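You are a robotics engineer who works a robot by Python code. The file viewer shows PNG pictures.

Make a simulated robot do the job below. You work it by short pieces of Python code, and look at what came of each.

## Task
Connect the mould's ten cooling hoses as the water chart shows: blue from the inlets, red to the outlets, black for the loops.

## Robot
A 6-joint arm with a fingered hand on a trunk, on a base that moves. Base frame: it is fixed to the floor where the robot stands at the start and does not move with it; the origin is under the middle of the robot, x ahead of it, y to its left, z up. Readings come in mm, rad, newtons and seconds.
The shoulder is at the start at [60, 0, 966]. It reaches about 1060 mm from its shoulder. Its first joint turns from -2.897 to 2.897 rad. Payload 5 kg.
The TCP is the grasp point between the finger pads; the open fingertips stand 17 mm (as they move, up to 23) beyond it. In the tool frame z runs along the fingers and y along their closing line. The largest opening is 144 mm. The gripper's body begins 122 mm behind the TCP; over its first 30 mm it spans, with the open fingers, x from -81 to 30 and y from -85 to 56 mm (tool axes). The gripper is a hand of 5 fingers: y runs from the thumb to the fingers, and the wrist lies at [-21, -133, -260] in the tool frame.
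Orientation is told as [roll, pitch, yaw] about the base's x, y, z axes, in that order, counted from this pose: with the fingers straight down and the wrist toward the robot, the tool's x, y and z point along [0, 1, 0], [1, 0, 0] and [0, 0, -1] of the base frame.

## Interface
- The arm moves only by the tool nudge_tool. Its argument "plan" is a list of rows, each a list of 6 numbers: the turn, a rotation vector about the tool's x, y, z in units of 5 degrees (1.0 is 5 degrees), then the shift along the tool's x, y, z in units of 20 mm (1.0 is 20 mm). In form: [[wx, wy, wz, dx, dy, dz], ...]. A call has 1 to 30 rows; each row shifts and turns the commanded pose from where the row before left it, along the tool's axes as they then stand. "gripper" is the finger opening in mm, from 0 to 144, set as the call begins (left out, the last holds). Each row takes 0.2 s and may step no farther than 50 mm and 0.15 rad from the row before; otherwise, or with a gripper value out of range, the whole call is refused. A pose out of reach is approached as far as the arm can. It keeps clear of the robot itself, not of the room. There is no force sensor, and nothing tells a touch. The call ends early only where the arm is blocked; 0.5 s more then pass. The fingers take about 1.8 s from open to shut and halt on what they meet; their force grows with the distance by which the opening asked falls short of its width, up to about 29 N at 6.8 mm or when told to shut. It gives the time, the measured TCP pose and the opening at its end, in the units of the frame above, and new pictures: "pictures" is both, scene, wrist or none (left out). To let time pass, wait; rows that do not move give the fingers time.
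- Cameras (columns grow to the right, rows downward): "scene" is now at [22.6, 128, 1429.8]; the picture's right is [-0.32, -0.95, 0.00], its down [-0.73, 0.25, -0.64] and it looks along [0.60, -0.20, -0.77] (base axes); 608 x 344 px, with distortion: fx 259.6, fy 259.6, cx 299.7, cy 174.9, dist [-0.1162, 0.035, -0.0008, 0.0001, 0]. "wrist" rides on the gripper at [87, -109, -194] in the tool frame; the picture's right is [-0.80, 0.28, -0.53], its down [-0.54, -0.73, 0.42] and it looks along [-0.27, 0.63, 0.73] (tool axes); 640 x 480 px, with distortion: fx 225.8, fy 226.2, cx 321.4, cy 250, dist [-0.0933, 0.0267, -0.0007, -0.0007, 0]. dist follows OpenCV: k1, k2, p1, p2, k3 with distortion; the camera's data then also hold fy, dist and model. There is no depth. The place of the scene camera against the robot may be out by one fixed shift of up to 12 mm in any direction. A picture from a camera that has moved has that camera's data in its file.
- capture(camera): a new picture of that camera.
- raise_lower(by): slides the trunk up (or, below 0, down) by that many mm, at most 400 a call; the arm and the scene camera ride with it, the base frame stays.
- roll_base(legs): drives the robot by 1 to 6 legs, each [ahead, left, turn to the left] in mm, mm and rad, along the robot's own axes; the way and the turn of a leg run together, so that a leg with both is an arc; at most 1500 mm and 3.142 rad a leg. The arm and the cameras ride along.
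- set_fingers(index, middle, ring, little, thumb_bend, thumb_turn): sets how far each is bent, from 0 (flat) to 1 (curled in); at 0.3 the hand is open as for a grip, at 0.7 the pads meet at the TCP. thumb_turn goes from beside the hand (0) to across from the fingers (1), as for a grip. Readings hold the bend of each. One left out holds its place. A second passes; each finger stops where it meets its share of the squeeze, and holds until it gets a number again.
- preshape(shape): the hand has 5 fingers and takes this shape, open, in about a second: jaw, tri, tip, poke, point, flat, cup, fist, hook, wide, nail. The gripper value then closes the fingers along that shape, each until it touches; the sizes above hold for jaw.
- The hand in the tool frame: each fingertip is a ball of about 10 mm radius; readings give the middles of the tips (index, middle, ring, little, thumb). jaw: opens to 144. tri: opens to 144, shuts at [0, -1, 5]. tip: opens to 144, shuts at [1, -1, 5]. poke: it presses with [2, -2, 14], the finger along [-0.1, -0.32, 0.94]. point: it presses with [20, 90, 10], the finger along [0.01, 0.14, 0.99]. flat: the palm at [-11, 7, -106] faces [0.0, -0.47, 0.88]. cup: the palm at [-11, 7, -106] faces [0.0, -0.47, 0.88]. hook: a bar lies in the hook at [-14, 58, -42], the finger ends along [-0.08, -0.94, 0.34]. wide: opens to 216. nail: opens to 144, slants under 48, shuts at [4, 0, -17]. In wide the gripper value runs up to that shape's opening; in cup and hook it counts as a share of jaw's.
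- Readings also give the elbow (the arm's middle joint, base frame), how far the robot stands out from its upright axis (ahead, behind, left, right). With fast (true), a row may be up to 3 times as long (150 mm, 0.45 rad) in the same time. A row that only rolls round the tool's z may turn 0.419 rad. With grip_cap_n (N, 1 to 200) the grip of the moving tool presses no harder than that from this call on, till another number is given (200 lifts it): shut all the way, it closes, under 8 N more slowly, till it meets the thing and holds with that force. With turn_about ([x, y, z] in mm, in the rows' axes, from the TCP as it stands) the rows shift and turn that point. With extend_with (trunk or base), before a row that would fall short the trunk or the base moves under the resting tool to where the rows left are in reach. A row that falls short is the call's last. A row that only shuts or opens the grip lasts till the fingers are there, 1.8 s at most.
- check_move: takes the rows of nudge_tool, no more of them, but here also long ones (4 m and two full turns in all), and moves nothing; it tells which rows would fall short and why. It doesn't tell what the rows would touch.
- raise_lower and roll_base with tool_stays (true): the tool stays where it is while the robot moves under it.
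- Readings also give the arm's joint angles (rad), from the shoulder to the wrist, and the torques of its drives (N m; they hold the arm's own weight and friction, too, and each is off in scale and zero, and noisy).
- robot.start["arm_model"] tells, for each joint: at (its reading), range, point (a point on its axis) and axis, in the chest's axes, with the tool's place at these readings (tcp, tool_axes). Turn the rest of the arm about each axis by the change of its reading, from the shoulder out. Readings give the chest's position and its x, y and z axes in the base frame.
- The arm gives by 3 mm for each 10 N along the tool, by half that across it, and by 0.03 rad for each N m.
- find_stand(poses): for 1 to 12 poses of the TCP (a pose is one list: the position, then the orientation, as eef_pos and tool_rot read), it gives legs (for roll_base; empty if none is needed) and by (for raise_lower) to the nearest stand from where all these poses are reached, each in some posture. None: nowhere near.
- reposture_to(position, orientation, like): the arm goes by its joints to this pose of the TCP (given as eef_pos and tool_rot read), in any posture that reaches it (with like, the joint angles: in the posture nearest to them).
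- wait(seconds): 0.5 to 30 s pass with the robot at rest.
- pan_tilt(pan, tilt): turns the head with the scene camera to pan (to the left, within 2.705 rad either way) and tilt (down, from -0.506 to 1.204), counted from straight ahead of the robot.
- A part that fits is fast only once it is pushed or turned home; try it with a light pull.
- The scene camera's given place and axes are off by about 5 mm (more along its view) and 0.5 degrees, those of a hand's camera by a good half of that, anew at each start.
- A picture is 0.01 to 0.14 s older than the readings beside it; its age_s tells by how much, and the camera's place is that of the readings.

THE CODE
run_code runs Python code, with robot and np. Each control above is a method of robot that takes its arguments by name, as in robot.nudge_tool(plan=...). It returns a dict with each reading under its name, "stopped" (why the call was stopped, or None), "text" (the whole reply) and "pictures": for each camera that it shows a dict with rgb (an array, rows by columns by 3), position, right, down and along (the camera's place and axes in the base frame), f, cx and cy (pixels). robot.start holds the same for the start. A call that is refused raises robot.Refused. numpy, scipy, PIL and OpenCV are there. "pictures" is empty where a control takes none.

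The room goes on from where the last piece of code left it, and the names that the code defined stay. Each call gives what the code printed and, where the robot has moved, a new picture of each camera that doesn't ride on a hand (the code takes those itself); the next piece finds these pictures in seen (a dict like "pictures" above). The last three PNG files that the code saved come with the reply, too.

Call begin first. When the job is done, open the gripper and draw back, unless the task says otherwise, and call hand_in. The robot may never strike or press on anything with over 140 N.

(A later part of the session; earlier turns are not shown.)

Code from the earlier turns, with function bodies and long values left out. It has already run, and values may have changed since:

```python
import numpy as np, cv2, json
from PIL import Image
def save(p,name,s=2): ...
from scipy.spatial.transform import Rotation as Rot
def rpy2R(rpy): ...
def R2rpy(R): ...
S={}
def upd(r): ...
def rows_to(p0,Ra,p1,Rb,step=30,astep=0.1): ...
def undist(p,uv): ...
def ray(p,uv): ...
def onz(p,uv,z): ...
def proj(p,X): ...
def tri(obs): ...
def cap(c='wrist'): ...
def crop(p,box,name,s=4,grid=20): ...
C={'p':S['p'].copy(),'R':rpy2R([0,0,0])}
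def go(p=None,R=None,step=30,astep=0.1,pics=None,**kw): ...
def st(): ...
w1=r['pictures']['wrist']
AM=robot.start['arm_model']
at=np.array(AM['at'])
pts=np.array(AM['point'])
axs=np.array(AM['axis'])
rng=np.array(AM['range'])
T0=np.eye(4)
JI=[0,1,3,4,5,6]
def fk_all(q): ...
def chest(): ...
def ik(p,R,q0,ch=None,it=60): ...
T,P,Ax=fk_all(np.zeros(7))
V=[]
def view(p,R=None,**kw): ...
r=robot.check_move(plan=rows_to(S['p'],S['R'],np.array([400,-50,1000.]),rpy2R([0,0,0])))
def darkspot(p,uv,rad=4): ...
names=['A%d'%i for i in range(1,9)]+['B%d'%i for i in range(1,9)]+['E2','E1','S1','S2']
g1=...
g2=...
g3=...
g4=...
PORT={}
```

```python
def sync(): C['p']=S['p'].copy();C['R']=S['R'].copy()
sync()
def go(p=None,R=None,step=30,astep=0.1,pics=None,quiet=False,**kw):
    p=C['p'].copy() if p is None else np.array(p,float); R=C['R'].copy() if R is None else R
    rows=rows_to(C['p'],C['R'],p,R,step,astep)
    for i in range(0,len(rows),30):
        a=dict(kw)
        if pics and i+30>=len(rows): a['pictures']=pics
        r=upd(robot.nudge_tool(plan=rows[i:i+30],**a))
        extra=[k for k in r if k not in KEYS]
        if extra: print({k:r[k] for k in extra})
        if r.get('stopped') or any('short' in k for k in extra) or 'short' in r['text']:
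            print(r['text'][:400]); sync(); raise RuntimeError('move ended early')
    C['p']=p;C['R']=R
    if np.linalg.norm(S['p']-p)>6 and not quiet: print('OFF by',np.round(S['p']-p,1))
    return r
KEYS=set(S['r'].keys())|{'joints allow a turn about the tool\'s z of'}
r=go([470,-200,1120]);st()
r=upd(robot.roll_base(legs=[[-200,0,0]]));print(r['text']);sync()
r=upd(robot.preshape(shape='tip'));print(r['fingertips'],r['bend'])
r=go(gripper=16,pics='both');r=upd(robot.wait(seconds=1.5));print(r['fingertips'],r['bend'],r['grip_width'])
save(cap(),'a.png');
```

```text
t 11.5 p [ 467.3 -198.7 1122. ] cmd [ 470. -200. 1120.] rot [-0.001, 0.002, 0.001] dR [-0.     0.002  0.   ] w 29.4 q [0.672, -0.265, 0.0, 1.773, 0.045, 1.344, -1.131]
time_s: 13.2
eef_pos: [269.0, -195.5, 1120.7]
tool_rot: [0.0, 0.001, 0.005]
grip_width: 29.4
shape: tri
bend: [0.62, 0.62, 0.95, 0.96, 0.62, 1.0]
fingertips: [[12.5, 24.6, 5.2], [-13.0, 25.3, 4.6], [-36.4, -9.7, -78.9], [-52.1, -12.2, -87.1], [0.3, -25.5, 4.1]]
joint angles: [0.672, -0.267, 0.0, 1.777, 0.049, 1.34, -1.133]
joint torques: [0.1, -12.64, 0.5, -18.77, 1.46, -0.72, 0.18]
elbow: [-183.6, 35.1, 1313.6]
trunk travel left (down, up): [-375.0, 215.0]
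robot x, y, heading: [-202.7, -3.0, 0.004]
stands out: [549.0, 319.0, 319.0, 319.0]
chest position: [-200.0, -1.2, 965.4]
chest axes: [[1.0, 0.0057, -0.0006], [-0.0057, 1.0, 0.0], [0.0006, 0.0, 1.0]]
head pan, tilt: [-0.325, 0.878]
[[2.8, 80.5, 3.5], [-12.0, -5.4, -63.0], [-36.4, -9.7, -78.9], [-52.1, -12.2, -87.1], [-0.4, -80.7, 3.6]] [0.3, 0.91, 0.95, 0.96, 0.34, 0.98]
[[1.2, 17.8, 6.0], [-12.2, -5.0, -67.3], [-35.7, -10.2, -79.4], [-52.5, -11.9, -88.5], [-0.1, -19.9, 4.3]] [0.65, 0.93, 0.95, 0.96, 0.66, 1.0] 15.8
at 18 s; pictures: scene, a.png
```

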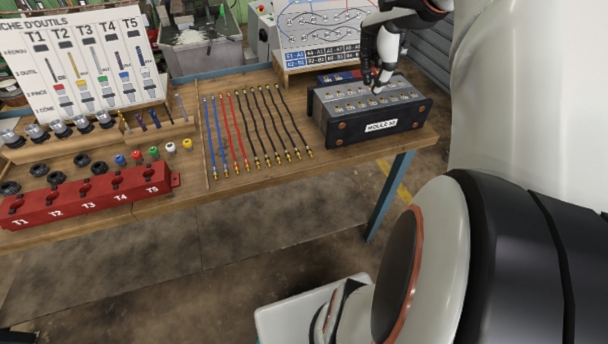

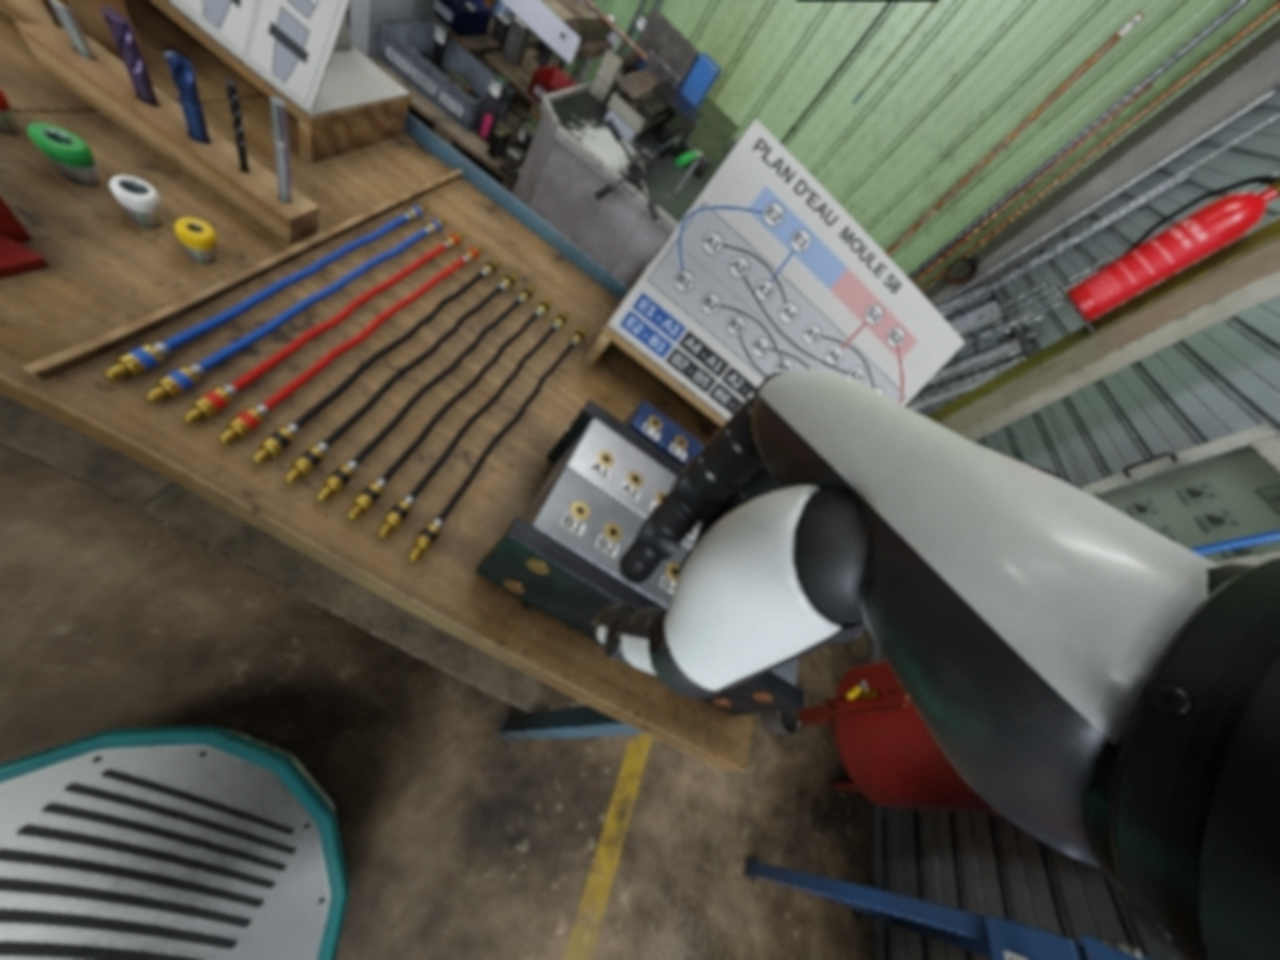

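```python
DN=np.array([0,0,-1.])
def hv(az): az=np.radians(az); return np.array([np.cos(az),np.sin(az),0])
def R_ins(az,th=50):
    t=np.radians(th);h=hv(az);z=np.cos(t)*DN+np.sin(t)*h;x=np.sin(t)*DN-np.cos(t)*h
    return np.stack([x,np.cross(z,x),z],1)
def R_pick(az,th=50):
    t=np.radians(th);n=hv(az);x=np.sin(t)*n-np.cos(t)*DN;z=np.cos(t)*n+np.sin(t)*DN
    return np.stack([x,np.cross(z,x),z],1)
def ik_all(p,R,ch=None,n=30):
    rs=np.random.RandomState(0);out=[]
    ch=chest() if ch is None else ch
    pl=np.linalg.inv(ch)@np.r_[p,1]
    for i in range(n):
        q0=np.array([-np.arctan2(pl[1],pl[0]-60),0.4,0,1.4,rs.uniform(-2.8,2.8),rs.uniform(-2.5,2.5),rs.uniform(-3,3)])
        q,e=ik(p,R,q0,ch,40)
        if e<2e-3 and not any(np.abs(q-o).max()<0.05 for o in out): out.append(q)
    return out
np.set_printoptions(precision=2,suppress=True,linewidth=160)
for az in [-135,-90,-45,0,45,90,135,180]:
    print('ins',az,[q[JI] for q in ik_all(np.array([435,-310,1000.]),R_ins(az),n=12)])
for az in [-135,-90,-45,0,45,90,135,180]:
    print('pick',az,[q[JI] for q in ik_all(np.array([720 if az==0 else 400,0,870.]),R_pick(az),n=12)])
```

```text
ins -135 [array([ 0.14,  0.53,  1.3 , -1.54,  1.59,  0.16]), array([ 0.14,  0.53,  1.3 ,  2.54, -1.59, -2.04])]
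ins -90 [array([ 0.28,  0.09,  1.9 , -1.34,  0.55,  0.2 ]), array([ 0.28,  0.09,  1.9 ,  2.08, -0.55, -2.66])]
ins -45 [array([ 0.67,  0.04,  1.95,  1.05,  0.68, -2.82]), array([ 0.67,  0.04,  1.95, -1.74, -0.68,  0.67])]
ins 0 [array([0.85, 0.45, 1.43, 0.49, 1.76, 2.78]), array([ 0.85,  0.45,  1.43, -1.56, -1.76,  0.72])]
ins 45 []
ins 90 []
ins 135 []
ins 180 []
pick -135 []
pick -90 [array([-0.26,  0.89,  1.03, -1.66,  2.84,  2.35]), array([-0.26,  0.89,  1.03, -2.26, -2.84,  1.75])]
pick -45 [array([-0.41,  0.47,  1.72, -1.35,  1.84,  2.71])]
pick 0 [array([-0.19,  0.86,  1.08, -1.31,  1.11,  2.23]), array([-0.19,  0.86,  1.08,  2.43, -1.11, -0.31])]
pick 45 [array([ 0.12, -0.1 ,  2.47, -0.15, -0.16,  1.16])]
pick 90 [array([ 0.43,  0.22,  2.08,  1.  ,  0.99, -1.35]), array([ 0.43,  0.22,  2.08, -1.61, -0.99,  2.32])]
pick 135 [array([ 0.38,  0.64,  1.45,  0.32,  1.76, -1.75]), array([ 0.38,  0.64,  1.45, -1.73, -1.76,  2.48])]
pick 180 [array([ 0.19,  1.06,  0.73, -0.69,  2.86, -2.71])]
at 18 s; pictures: none, as the robot has not moved
```

```python
def path_q(p1,R1,p0=None,Ra=None,q0=None,step=30,astep=0.1,ch=None):
    p0=C['p'] if p0 is None else p0; Ra=C['R'] if Ra is None else Ra; q=np.array(S['r']['joint angles'] if q0 is None else q0)
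    rv=Rot.from_matrix(Ra.T@R1).as_rotvec();p1=np.array(p1,float)
    n=int(max(1,np.ceil(np.linalg.norm(p1-p0)/step),np.ceil(np.linalg.norm(rv)/astep)));Q=[q];E=[0]
    for i in range(1,n+1):
        q,e=ik(p0+(p1-p0)*i/n,Ra@Rot.from_rotvec(rv*i/n).as_matrix(),q,ch);Q.append(q);E.append(e)
    return np.array(Q),np.array(E)
def chk(p,R,verbose=True):
    Q,E=path_q(p,R)
    r=robot.check_move(plan=rows_to(C['p'],C['R'],np.array(p,float),R,60,0.2))
    if verbose: print('qend',Q[-1][JI],'maxerr %.3f'%E.max(),'maxstep %.2f'%np.abs(np.diff(Q,axis=0)).max(),r.get('would fall short'))
    return r
p=[330,60,1220]
chk(p,R_pick(0))
r=go(p,R_pick(0));st()
r=upd(robot.pan_tilt(pan=-0.15,tilt=0.55));s=r['pictures']['scene'];crop(s,(100,0,500,300),'a.png',3)
chk([330,0,1220],R_ins(-90))
```

```text
qend [-0.59 -0.27  1.72 -1.51  1.89  1.75] maxerr 0.000 maxstep 0.24 row 4, 5, 6, 7, 8, 9 (row 4: the arm would meet the robot's body; short by 5.0 mm and 0.035 rad; another posture of the arm reaches the last pose; with extend_with the robot looks for a place from which the rows are in reach)
{'out of reach, approached as far as the arm can': "row 8 (row 8: the arm would meet the robot's body; short by 13.0 mm and 0.07 rad)"}
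time_s: 20.4
eef_pos: [292.8, -88.0, 1164.0]
tool_rot: [0.29, -0.143, -0.665]
grip_width: 15.8
shape: tip
bend: [0.65, 0.93, 0.95, 0.96, 0.66, 1.0]
fingertips: [[1.2, 17.8, 6.0], [-12.2, -5.0, -67.3], [-35.7, -10.2, -79.4], [-52.5, -11.9, -88.5], [-0.1, -19.9, 4.3]]
joint angles: [0.243, -0.541, 0.0, 1.972, -0.386, 1.03, 0.262]
joint torques: [0.79, -6.88, 0.49, -19.41, -0.34, -2.34, 0.08]
elbow: 
Traceback (most recent call last):
  File "code9", line 16, in <module>
    r=go(p,R_pick(0));st()
  File "code7", line 16, in go
    print(r['text'][:400]); sync(); raise RuntimeError('move ended early')
                                    ^^^^^^^^^^^^^^^^^^^^^^^^^^^^^^^^^^^^^^
RuntimeError: move ended early
at 20 s; pictures: scene
```

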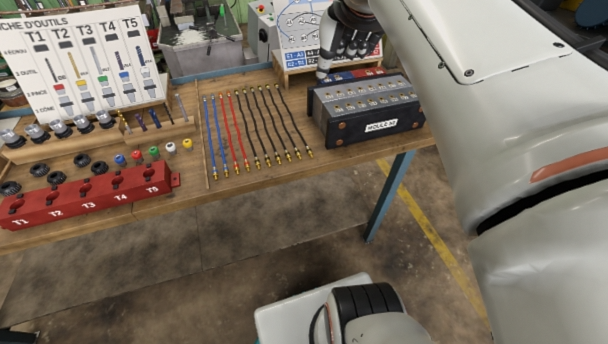

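```python
def go(p=None,R=None,step=30,astep=0.1,pics=None,quiet=False,check=True,**kw):
    p=C['p'].copy() if p is None else np.array(p,float); R=C['R'].copy() if R is None else R
    rows=rows_to(C['p'],C['R'],p,R,step,astep)
    if check and (np.linalg.norm(p-C['p'])>25 or len(rows)>2):
        rr=rows if len(rows)<=30 else rows_to(C['p'],C['R'],p,R,60,0.2)[:30]
        c=robot.check_move(plan=rr)
        if c.get('would fall short') and 'row' in str(c.get('would fall short')): raise RuntimeError('check: '+str(c['would fall short']))
    for i in range(0,len(rows),30):
        a=dict(kw)
        if pics and i+30>=len(rows): a['pictures']=pics
        r=upd(robot.nudge_tool(plan=rows[i:i+30],**a))
        extra=[k for k in r if k not in KEYS]
        if extra: print({k:r[k] for k in extra})
        if r.get('stopped') or 'short' in r['text']:
            sync(); raise RuntimeError('move ended early')
    C['p']=p;C['R']=R
    if np.linalg.norm(S['p']-p)>6 and not quiet: print('OFF by',np.round(S['p']-p,1))
    return r
go([430,-88,1164]);st()
p=[450,60,1200]
print(chk(p,R_pick(0))['text'])
r=go(p,R_pick(0));st()
r=upd(robot.pan_tilt(pan=-0.15,tilt=0.55));s=r['pictures']['scene'];crop(s,(100,0,500,300),'a.png',3)
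chk([430,0,1220],R_ins(-90))
```

```text
t 22.3 p [ 431.8  -88.1 1164.8] cmd [ 430.  -88. 1164.] rot [0.291, -0.142, -0.663] dR [0. 0. 0.] w 15.8 q [0.162, -0.164, 0.0, 1.672, -0.449, 0.955, 0.405]
qend [-0.44  0.01  1.49 -1.4   1.68  1.79] maxerr 0.000 maxstep 0.21 None
every row is in reach
fingertips at the last pose, as now bent (base frame): [[456.0, 43.0, 1196.0], [399.0, 66.0, 1244.0], [373.0, 71.0, 1238.0], [355.0, 73.0, 1234.0], [454.0, 81.0, 1197.0]]
t 24.8 p [ 451.6   62.3 1201.4] cmd [ 450.   60. 1200.] rot [0.701, -0.007, -1.573] dR [-0.01 -0.   -0.  ] w 15.8 q [-0.442, 0.021, 0.0, 1.482, -1.403, 1.689, 1.792]
qend [-0.39  0.1   1.36 -1.43  1.57 -0.3 ] maxerr 0.000 maxstep 0.11 None
at 26 s; pictures: scene, a.png
```

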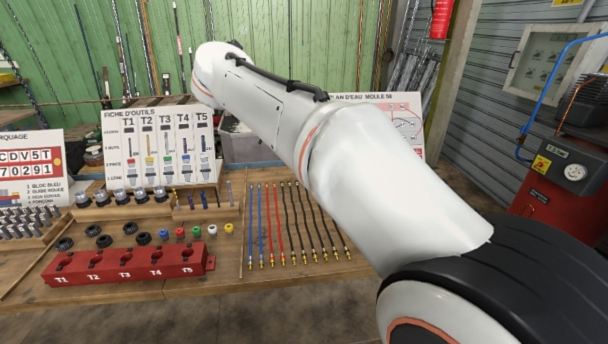

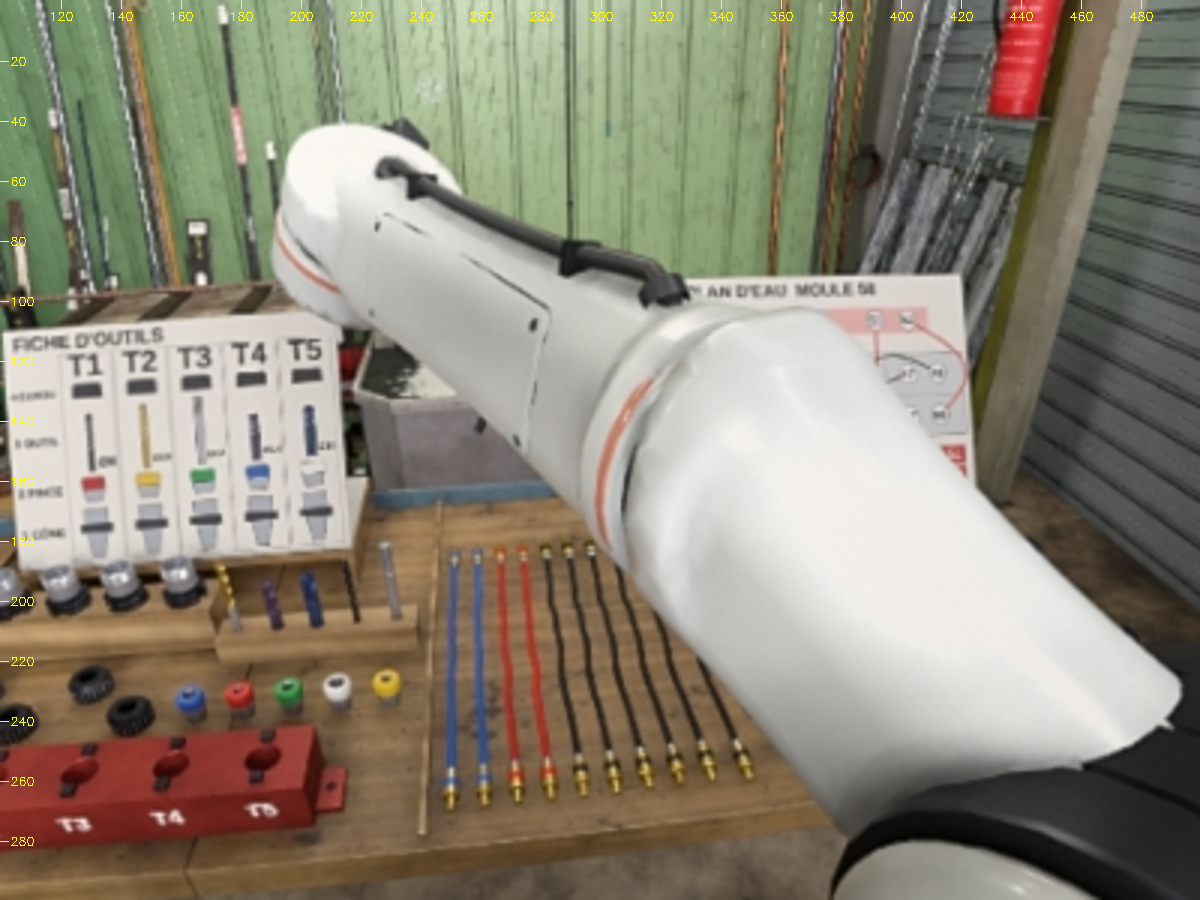

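```python
r=go([430,-100,1220],R_ins(-90));st()
r=go([400,-330,1200]);st()
r=upd(robot.pan_tilt(pan=-0.45,tilt=0.55));s=r['pictures']['scene'];crop(s,(160,40,460,260),'a.png',4)
w=view(None);save(w,'b.png')
```

```text
t 30.6 p [ 430.9  -99.8 1221.8] cmd [ 430. -100. 1220.] rot [-0.879, -0.001, 0.0] dR [-0.01 -0.   -0.  ] w 15.8 q [-0.19, 0.014, 0.0, 1.445, -1.292, 1.353, -0.339]
t 32.7 p [ 404.  -330.5 1202.2] cmd [ 400. -330. 1200.] rot [-0.871, 0.002, 0.007] dR [0.   0.   0.01] w 15.8 q [0.347, -0.031, 0.0, 1.538, -0.805, 0.86, -0.637]
t 34.7 p [ 404.1 -330.4 1202.3] cmd [ 400. -330. 1200.] rot [-0.871, 0.0, 0.007] dR [0.   0.   0.01] w 15.8 q [0.347, -0.033, 0.0, 1.539, -0.806, 0.86, -0.635]
at 35 s; pictures: scene, a.png, b.png
```

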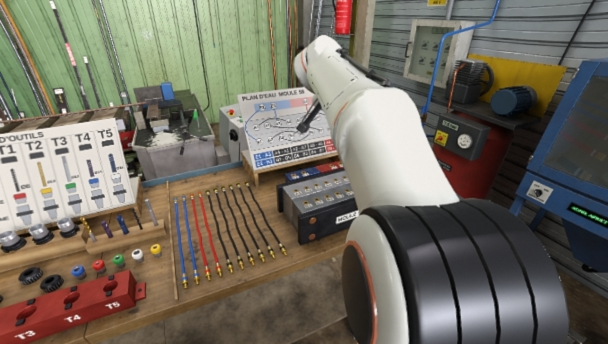

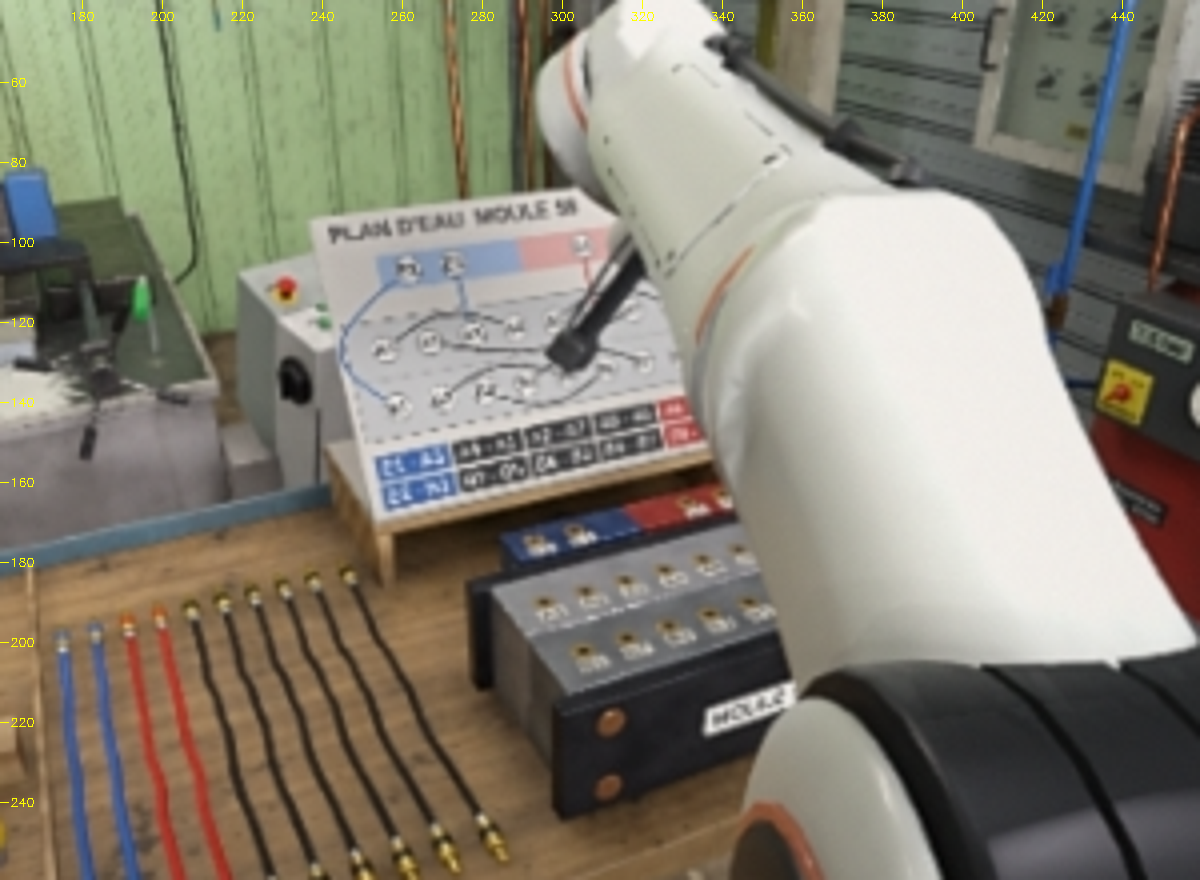

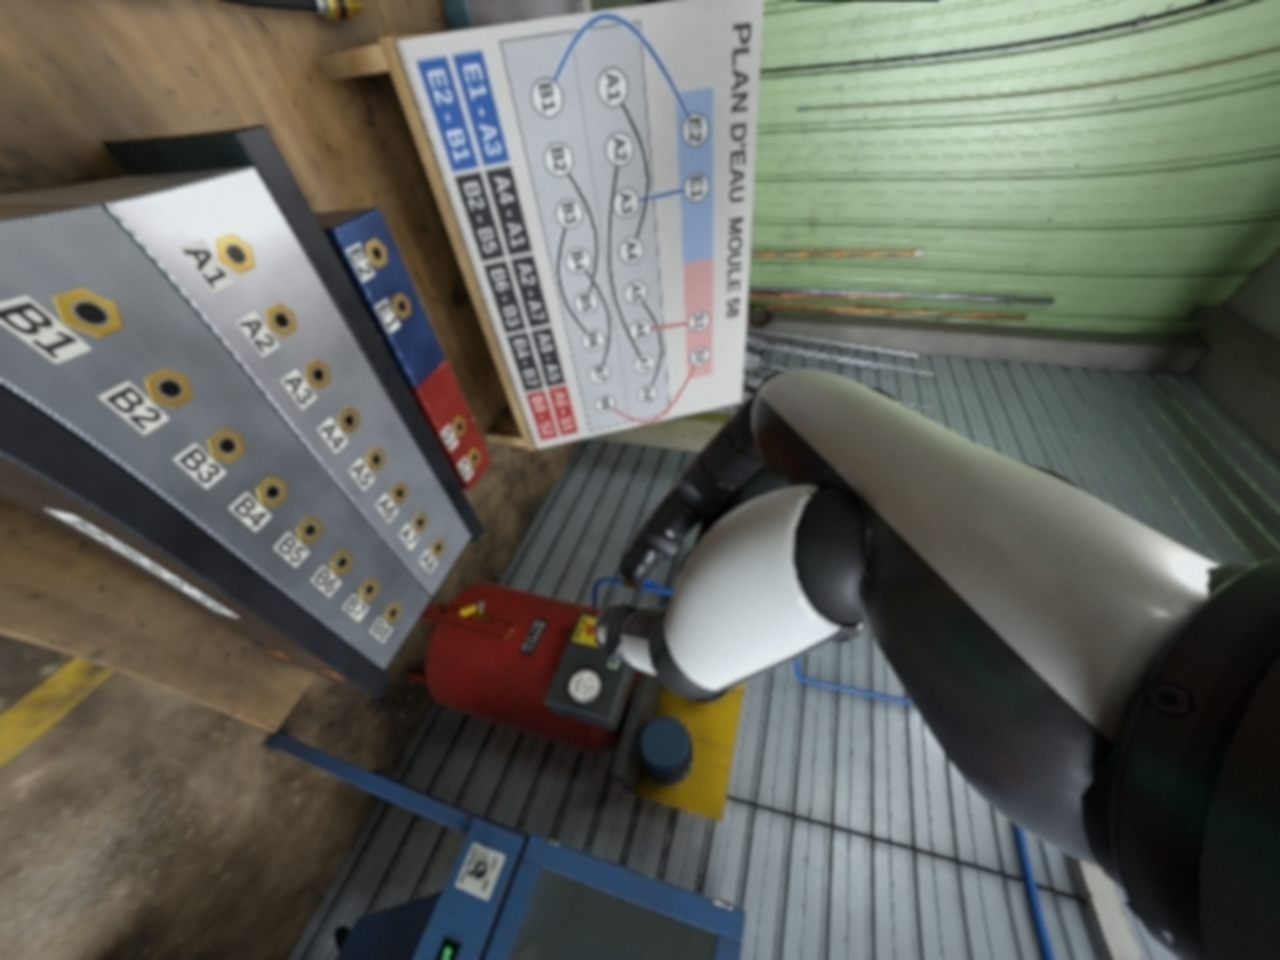

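```python
view([430,-400,1060]);
view([480,-480,1040]);save(V[-1],'a.png')
view([500,-380,1100],R_ins(-60));
view([540,-380,1050],R_ins(-45));save(V[-1],'b.png')
view([600,-330,1060],R_ins(-20));
s=cap('scene');crop(s,(200,60,500,280),'c.png',4);
```

```text
t 37.3 p [ 433.7 -398.1 1061.5] cmd [ 430. -400. 1060.] rot [-0.871, 0.0, 0.007] dR [0.   0.   0.01] w 15.8 q [0.459, 0.122, 0.0, 1.703, -0.888, 0.483, -0.328]
t 39.1 p [ 483.6 -478.4 1042.7] cmd [ 480. -480. 1040.] rot [-0.871, 0.0, 0.006] dR [0.   0.   0.01] w 15.8 q [0.546, 0.363, 0.0, 1.44, -0.707, 0.443, -0.524]
t 41.2 p [ 503.  -379.7 1102.2] cmd [ 500. -380. 1100.] rot [-0.875, -0.006, 0.531] dR [ 0.   -0.01  0.01] w 15.8 q [0.59, 0.199, 0.0, 1.517, 0.471, 0.569, -1.97]
t 43.4 p [ 542.7 -377.1 1051.7] cmd [ 540. -380. 1050.] rot [-0.878, -0.002, 0.79] dR [-0.   -0.01  0.01] w 15.8 q [0.646, 0.36, 0.0, 1.424, 0.768, 0.775, -2.519]
t 46.1 p [ 602.6 -328.  1061.7] cmd [ 600. -330. 1060.] rot [-0.87, -0.006, 1.224] dR [0.01 0.   0.  ] w 15.8 q [0.648, 0.634, 0.0, 0.988, 0.627, 1.323, -2.819]
at 46 s; pictures: scene, a.png, b.png, c.png
```

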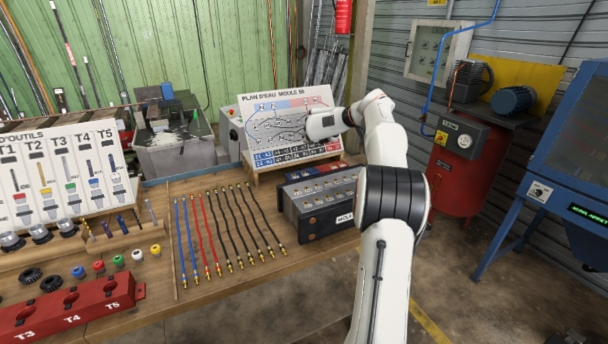

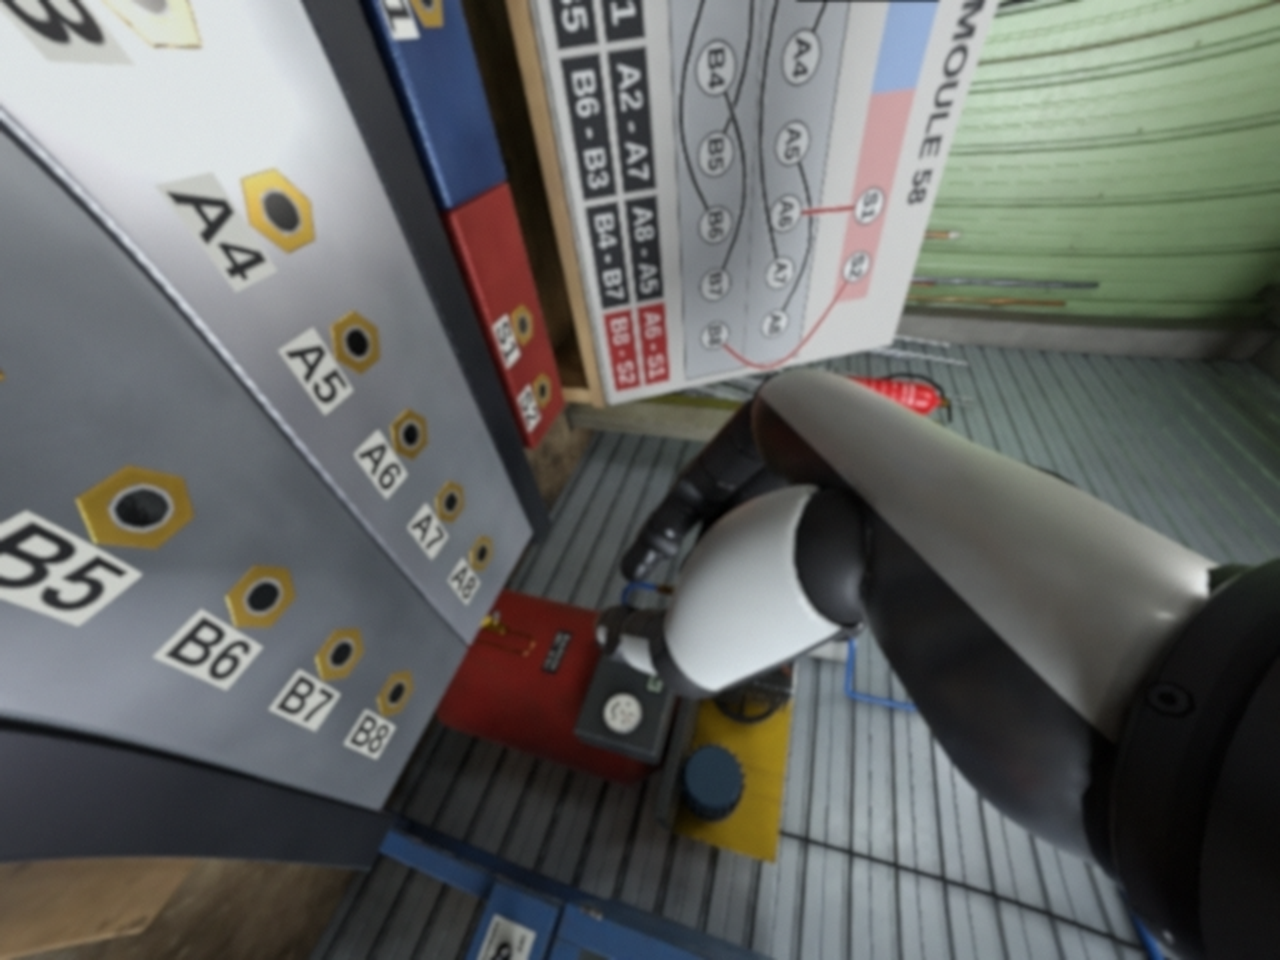

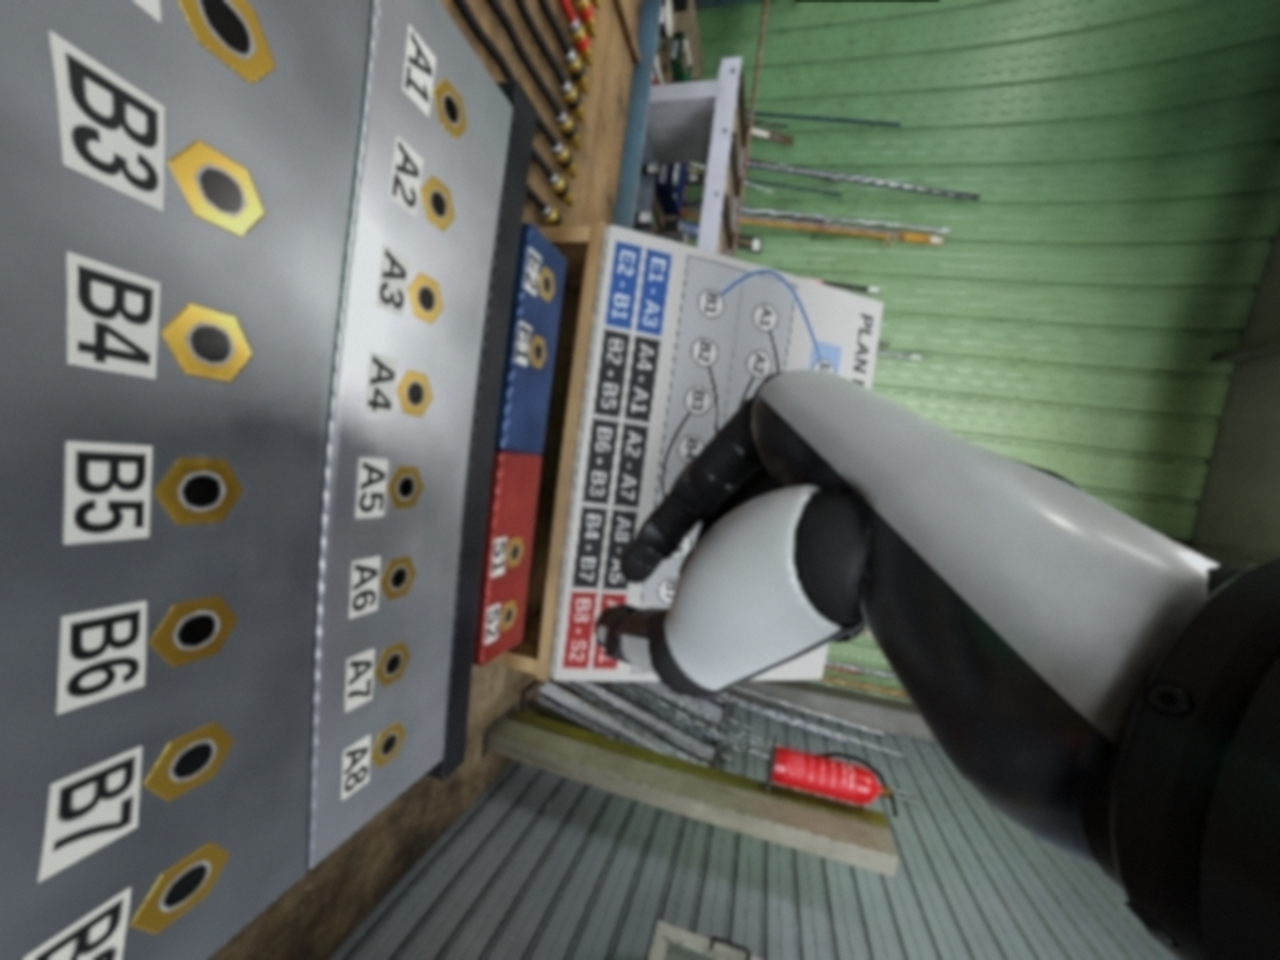

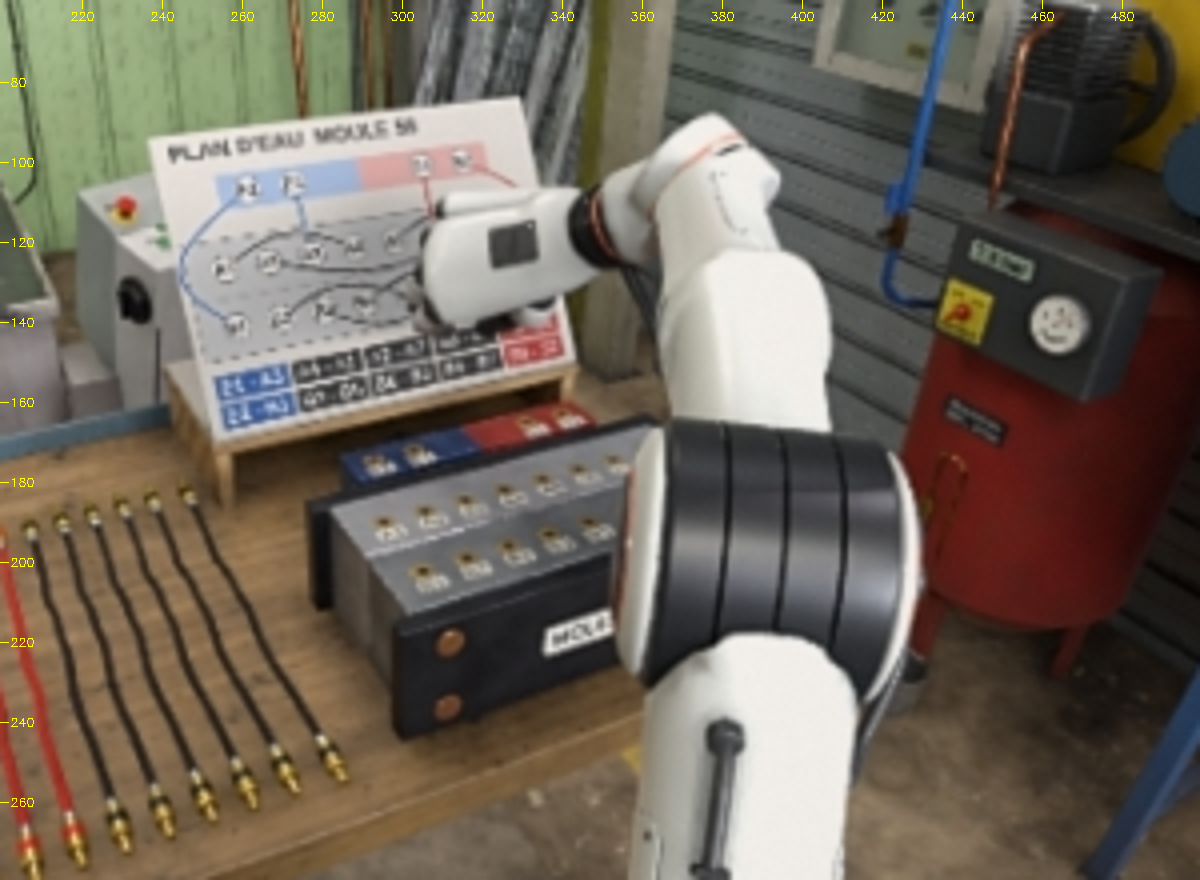

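```python
from scipy.optimize import least_squares
def camR(p): return np.stack([p['right'],p['down'],p['along']],1)
def withpose(p,Rc,pos):
    q=dict(p);q['right'],q['down'],q['along']=Rc[:,0],Rc[:,1],Rc[:,2];q['position']=np.array(pos,float);return q
for v in V: print(np.round(v['tR'].T@(v['position']-v['tp']),1),np.round((v['tR'].T@camR(v)).T.ravel(),3))
def patch(p,X,half=14,res=0.25):
    g=np.arange(-half,half+1e-6,res);gx,gy=np.meshgrid(g,g)
    P=np.stack([X[0]-gy.ravel(),X[1]-gx.ravel(),np.full(gx.size,X[2])],1)
    uv=proj(p,P).astype(np.float32).reshape(len(g),len(g),2)
    return cv2.remap(p['rgb'],uv[...,0],uv[...,1],cv2.INTER_CUBIC),g
def infront(p,X):
    c=camR(p).T@(np.array(X)-p['position']); return c[2]>30 and np.hypot(c[0],c[1])/c[2]<2.2
def findport(p,X,srch=7):
    if not infront(p,X): return None
    uv=proj(p,X)[0]
    if not(12<uv[0]<p['rgb'].shape[1]-12 and 12<uv[1]<p['rgb'].shape[0]-12): return None
    im,g=patch(p,X,12+srch,0.4);im=im.astype(np.float32)
    yel=(im[...,0]+im[...,1])/2-im[...,2]
    k=np.arange(-12,12.01,0.4);rr=np.hypot(*np.meshgrid(k,k))
    t=cv2.GaussianBlur(((rr>5.3)&(rr<10.3)).astype(np.float32),(0,0),3)
    m=cv2.matchTemplate(yel,t,cv2.TM_CCOEFF_NORMED);j,i=np.unravel_index(m.argmax(),m.shape)
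    if not(0<i<m.shape[1]-1 and 0<j<m.shape[0]-1): return None
    di=0.5*(m[j,i-1]-m[j,i+1])/(m[j,i-1]-2*m[j,i]+m[j,i+1]);dj=0.5*(m[j-1,i]-m[j+1,i])/(m[j-1,i]-2*m[j,i]+m[j+1,i])
    off=(len(k)-1)/2;gx=g[0]+(i+di+off)*0.4;gy=g[0]+(j+dj+off)*0.4
    Y=np.array([X[0]-gy,X[1]-gx,X[2]]);return proj(p,Y)[0],m.max(),Y
for i in range(8):
    PORT['A%d'%(i+1)]=np.array([471.3,-178-38*i,970.]);PORT['B%d'%(i+1)]=np.array([399.3,-178-38*i,970.])
for n in names[16:]: PORT[n][2]=970
OBS=[]
for k,v in enumerate(V):
    o={}
    for n in names:
        f=findport(v,PORT[n])
        if f and f[1]>0.6:o[n]=f
    OBS.append(o);print(k,len(o),np.round(np.mean([f[2]-PORT[n] for n,f in o.items()],0),1),{n:round(float(f[1]),2) for n,f in o.items()})
```

```text
[  88.9 -109.4 -193.4] [-0.8   0.28 -0.54 -0.54 -0.73  0.42 -0.27  0.63  0.73]
[  87.6 -109.6 -194.2] [-0.8   0.28 -0.53 -0.54 -0.73  0.42 -0.27  0.63  0.73]
[  87.6 -109.7 -196.2] [-0.8   0.28 -0.53 -0.54 -0.73  0.42 -0.27  0.63  0.73]
[  87.5 -109.6 -193.8] [-0.8   0.28 -0.53 -0.54 -0.73  0.42 -0.27  0.62  0.73]
[  85.7 -108.8 -194.1] [-0.8   0.28 -0.53 -0.54 -0.73  0.42 -0.27  0.63  0.73]
[  89.4 -110.1 -194.9] [-0.8   0.28 -0.53 -0.54 -0.73  0.42 -0.27  0.62  0.73]
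[  87.6 -108.7 -194.6] [-0.8   0.28 -0.53 -0.54 -0.73  0.42 -0.27  0.63  0.73]
[  85.7 -109.3 -193.5] [-0.8   0.28 -0.54 -0.54 -0.73  0.42 -0.27  0.62  0.73]
[  87.  -108.5 -194.5] [-0.8   0.28 -0.54 -0.55 -0.72  0.42 -0.27  0.63  0.73]
0 19 [-0.5  0.4  0. ] {'A1': 0.87, 'A2': 0.85, 'A3': 0.84, 'A4': 0.82, 'A5': 0.82, 'A6': 0.81, 'A7': 0.8, 'B1': 0.9, 'B2': 0.9, 'B3': 0.89, 'B4': 0.9, 'B5': 0.88, 'B6': 0.88, 'B7': 0.89, 'B8': 0.89, 'E2': 0.71, 'E1': 0.69, 'S1': 0.83, 'S2': 0.72}
1 15 [-0.3  0.8  0. ] {'A1': 0.84, 'A2': 0.82, 'A3': 0.83, 'A4': 0.81, 'A8': 0.77, 'B1': 0.9, 'B2': 0.89, 'B3': 0.9, 'B4': 0.9, 'B5': 0.88, 'B6': 0.83, 'B7': 0.84, 'B8': 0.8, 'E2': 0.66, 'E1': 0.74}
2 11 [ 1.1 -1.9  0. ] {'A1': 0.8, 'A6': 0.67, 'A7': 0.63, 'B1': 0.87, 'B2': 0.86, 'B3': 0.86, 'B4': 0.83, 'B5': 0.78, 'B6': 0.74, 'B7': 0.72, 'B8': 0.68}
3 17 [-2.1  0.3  0. ] {'A1': 0.83, 'A2': 0.83, 'A3': 0.81, 'A4': 0.77, 'A5': 0.74, 'A6': 0.66, 'A7': 0.62, 'B1': 0.87, 'B2': 0.87, 'B3': 0.87, 'B4': 0.87, 'B5': 0.84, 'B6': 0.79, 'B7': 0.77, 'B8': 0.64, 'E2': 0.7, 'E1': 0.67}
4 16 [-1.7 -0.3  0. ] {'A2': 0.84, 'A3': 0.86, 'A4': 0.84, 'A5': 0.8, 'A6': 0.76, 'A7': 0.69, 'A8': 0.61, 'B2': 0.84, 'B3': 0.87, 'B4': 0.89, 'B5': 0.88, 'B6': 0.84, 'B7': 0.79, 'B8': 0.73, 'E2': 0.74, 'E1': 0.73}
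5 11 [-3.2  2.2  0. ] {'A4': 0.82, 'A5': 0.85, 'A6': 0.86, 'A7': 0.84, 'A8': 0.77, 'B5': 0.83, 'B6': 0.84, 'B7': 0.85, 'B8': 0.84, 'S1': 0.73, 'S2': 0.62}
6 18 [-3.8 -0.7  0. ] {'A1': 0.86, 'A2': 0.86, 'A3': 0.86, 'A4': 0.84, 'A5': 0.85, 'A6': 0.83, 'A7': 0.82, 'A8': 0.79, 'B2': 0.84, 'B3': 0.85, 'B4': 0.88, 'B5': 0.88, 'B6': 0.87, 'B7': 0.87, 'B8': 0.87, 'E2': 0.71, 'E1': 0.72, 'S1': 0.63}
7 18 [-3.9 -2.3  0. ] {'A1': 0.86, 'A2': 0.84, 'A3': 0.84, 'A4': 0.84, 'A5': 0.87, 'A6': 0.86, 'A7': 0.85, 'A8': 0.84, 'B2': 0.66, 'B3': 0.84, 'B4': 0.85, 'B5': 0.85, 'B6': 0.85, 'B7': 0.87, 'B8': 0.87, 'E2': 0.68, 'S1': 0.66, 'S2': 0.6}
8 8 [-4.9 -2.7  0. ] {'A1': 0.83, 'A2': 0.82, 'A3': 0.86, 'A4': 0.85, 'A5': 0.86, 'A6': 0.83, 'A7': 0.85, 'B3': 0.61}
at 46 s; pictures: none, as the robot has not moved
```

```python
CM_t=np.mean([v['tR'].T@(v['position']-v['tp']) for v in V],0)
CM_R=Rot.from_matrix([v['tR'].T@camR(v) for v in V]).mean().as_matrix()
def layout(g):
    x0,y0,z0,yaw,dx,pit,mx,my,mz,mp,mg=g
    L={}
    for i in range(8):
        L['A%d'%(i+1)]=[dx/2,(3.5-i)*pit,0];L['B%d'%(i+1)]=[-dx/2,(3.5-i)*pit,0]
    L['E2']=[mx,my+mg+mp,mz];L['E1']=[mx,my+mg,mz];L['S1']=[mx,my-mg,mz];L['S2']=[mx,my-mg-mp,mz]
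    Rz=Rot.from_rotvec([0,0,yaw]).as_matrix()
    return {n:Rz@np.array(L[n])+[x0,y0,z0] for n in L}
def res(x):
    L=layout(x[:11]);mt=CM_t+x[11:14];mR=CM_R@Rot.from_rotvec(x[14:17]).as_matrix();r=[x[11:14]/3,x[14:17]/0.006]
    for k,v in enumerate(V):
        d=x[17+6*k:23+6*k];tR=Rot.from_rotvec(d[3:]).as_matrix()@v['tR'];tp=v['tp']+d[:3]
        q=withpose(v,tR@mR,tp+tR@mt);ns=list(OBS[k])
        wt=np.array([0.4 if n[0] in 'ES' else 1 for n in ns])[:,None]
        r.append(((proj(q,[L[n] for n in ns])-[OBS[k][n][0] for n in ns])*wt).ravel()/0.2)
        r+= [d[:3]/1.0,d[3:]/0.002,(tp+tR@CM_t-v['position'])/1.0]
    return np.concatenate(r)
x0=np.r_[435,-311,970,0,72,38,129,0,0,40,60,np.zeros(6+6*len(V))]
sol=least_squares(res,x0,loss='soft_l1',x_scale='jac');x=sol.x
np.set_printoptions(precision=3)
print(x[:11],x[11:17],np.sqrt(np.mean(sol.fun**2)));print(x[17:].reshape(-1,6))
PORT=layout(x[:11]);CT=CM_t+x[11:14];CR=CM_R@Rot.from_rotvec(x[14:17]).as_matrix();G0=x[:11].copy()
print(CT,PORT)
Image.fromarray(np.hstack([cv2.resize(patch(V[k],findport(V[k],PORT[n])[2],15,0.25)[0],None,fx=3,fy=3) for k,n in [(5,'B5'),(7,'B5'),(7,'B4')]])).save('a.png')
```

```text
[ 433.525 -315.435  971.852    0.      71.726   37.768  127.215    0.361    0.505   39.763   59.481] [-2.767 -0.731  0.733 -0.005  0.006  0.   ] 0.5569464182566216
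[[-0.022  1.388  0.336  0.001  0.     0.   ]
 [ 0.032 -0.256 -0.224  0.001 -0.001  0.   ]
 [-0.142  0.081  0.62   0.001 -0.     0.   ]
 [-0.739 -0.012 -0.401 -0.     0.001 -0.   ]
 [ 0.134 -0.801  1.068 -0.    -0.     0.   ]
 [-0.343  0.374 -0.285 -0.    -0.     0.   ]
 [ 0.153  0.52  -0.136  0.    -0.002 -0.001]
 [ 0.933 -0.914  0.467 -0.002 -0.001 -0.002]
 [ 0.402  0.466 -0.026 -0.     0.001  0.001]]
[  84.674 -110.03  -193.624] {'A1': array([ 469.359, -183.239,  971.852]), 'B1': array([ 397.633, -183.255,  971.852]), 'A2': array([ 469.368, -221.007,  971.852]), 'B2': array([ 397.641, -221.023,  971.852]), 'A3': array([ 469.376, -258.775,  971.852]), 'B3': array([ 397.65 , -258.791,  971.852]), 'A4': array([ 469.384, -296.543,  971.852]), 'B4': array([ 397.658, -296.559,  971.852]), 'A5': array([ 469.392, -334.311,  971.852]), 'B5': array([ 397.666, -334.327,  971.852]), 'A6': array([ 469.4  , -372.079,  971.852]), 'B6': array([ 397.674, -372.095,  971.852]), 'A7': array([ 469.408, -409.847,  971.852]), 'B7': array([ 397.682, -409.863,  971.852]), 'A8': array([ 469.416, -447.615,  971.852]), 'B8': array([ 397.69 , -447.631,  971.852]), 'E2': array([ 560.718, -215.803,  972.357]), 'E1': array([ 560.727, -255.566,  972.357]), 'S1': array([ 560.752, -374.528,  972.357]), 'S2': array([ 560.761, -414.291,  972.357])}
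at 46 s; pictures: a.png
```

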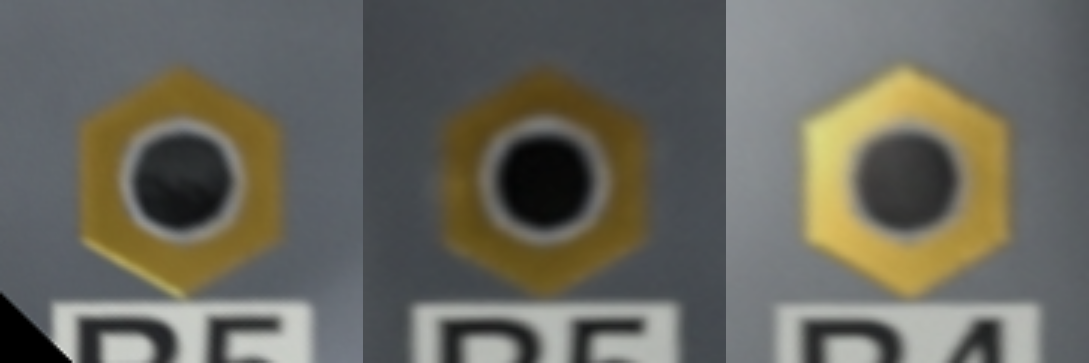

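```python
def fixcam(w):
    return withpose(w,w['tR']@CR,0.5*(w['tp']+w['tR']@CT)+0.5*(w['position']+w['tR']@(CT-CM_t)))
def view(p=None,R=None,**kw):
    if p is not None or R is not None: r=go(p,R,**kw)
    r=upd(robot.wait(seconds=0.5)); w=cap(); w['tp']=S['p'].copy(); w['tR']=S['R'].copy(); V.append(w); return fixcam(w)
sync()
go([560,-300,1120],R_ins(-45));go([540,-30,1100]);
wa=view([540,-30,960]);st();save(wa,'a.png')
wb=view([560,10,935]);st();save(wb,'b.png')
```

```text
t 53.0 p [542.1 -28.  956.8] cmd [540. -30. 960.] rot [-0.872, 0.004, 0.795] dR [-0.002  0.003  0.01 ] w 15.8 q [-0.007, 0.122, 0.0, 1.972, -0.532, 0.023, -0.579]
t 55.0 p [561.4  10.7 931.3] cmd [560.  10. 935.] rot [-0.872, 0.007, 0.796] dR [-0.005  0.005  0.011] w 15.8 q [-0.091, 0.209, 0.0, 1.927, -1.861, 0.099, 0.754]
at 55 s; pictures: scene, a.png, b.png
```

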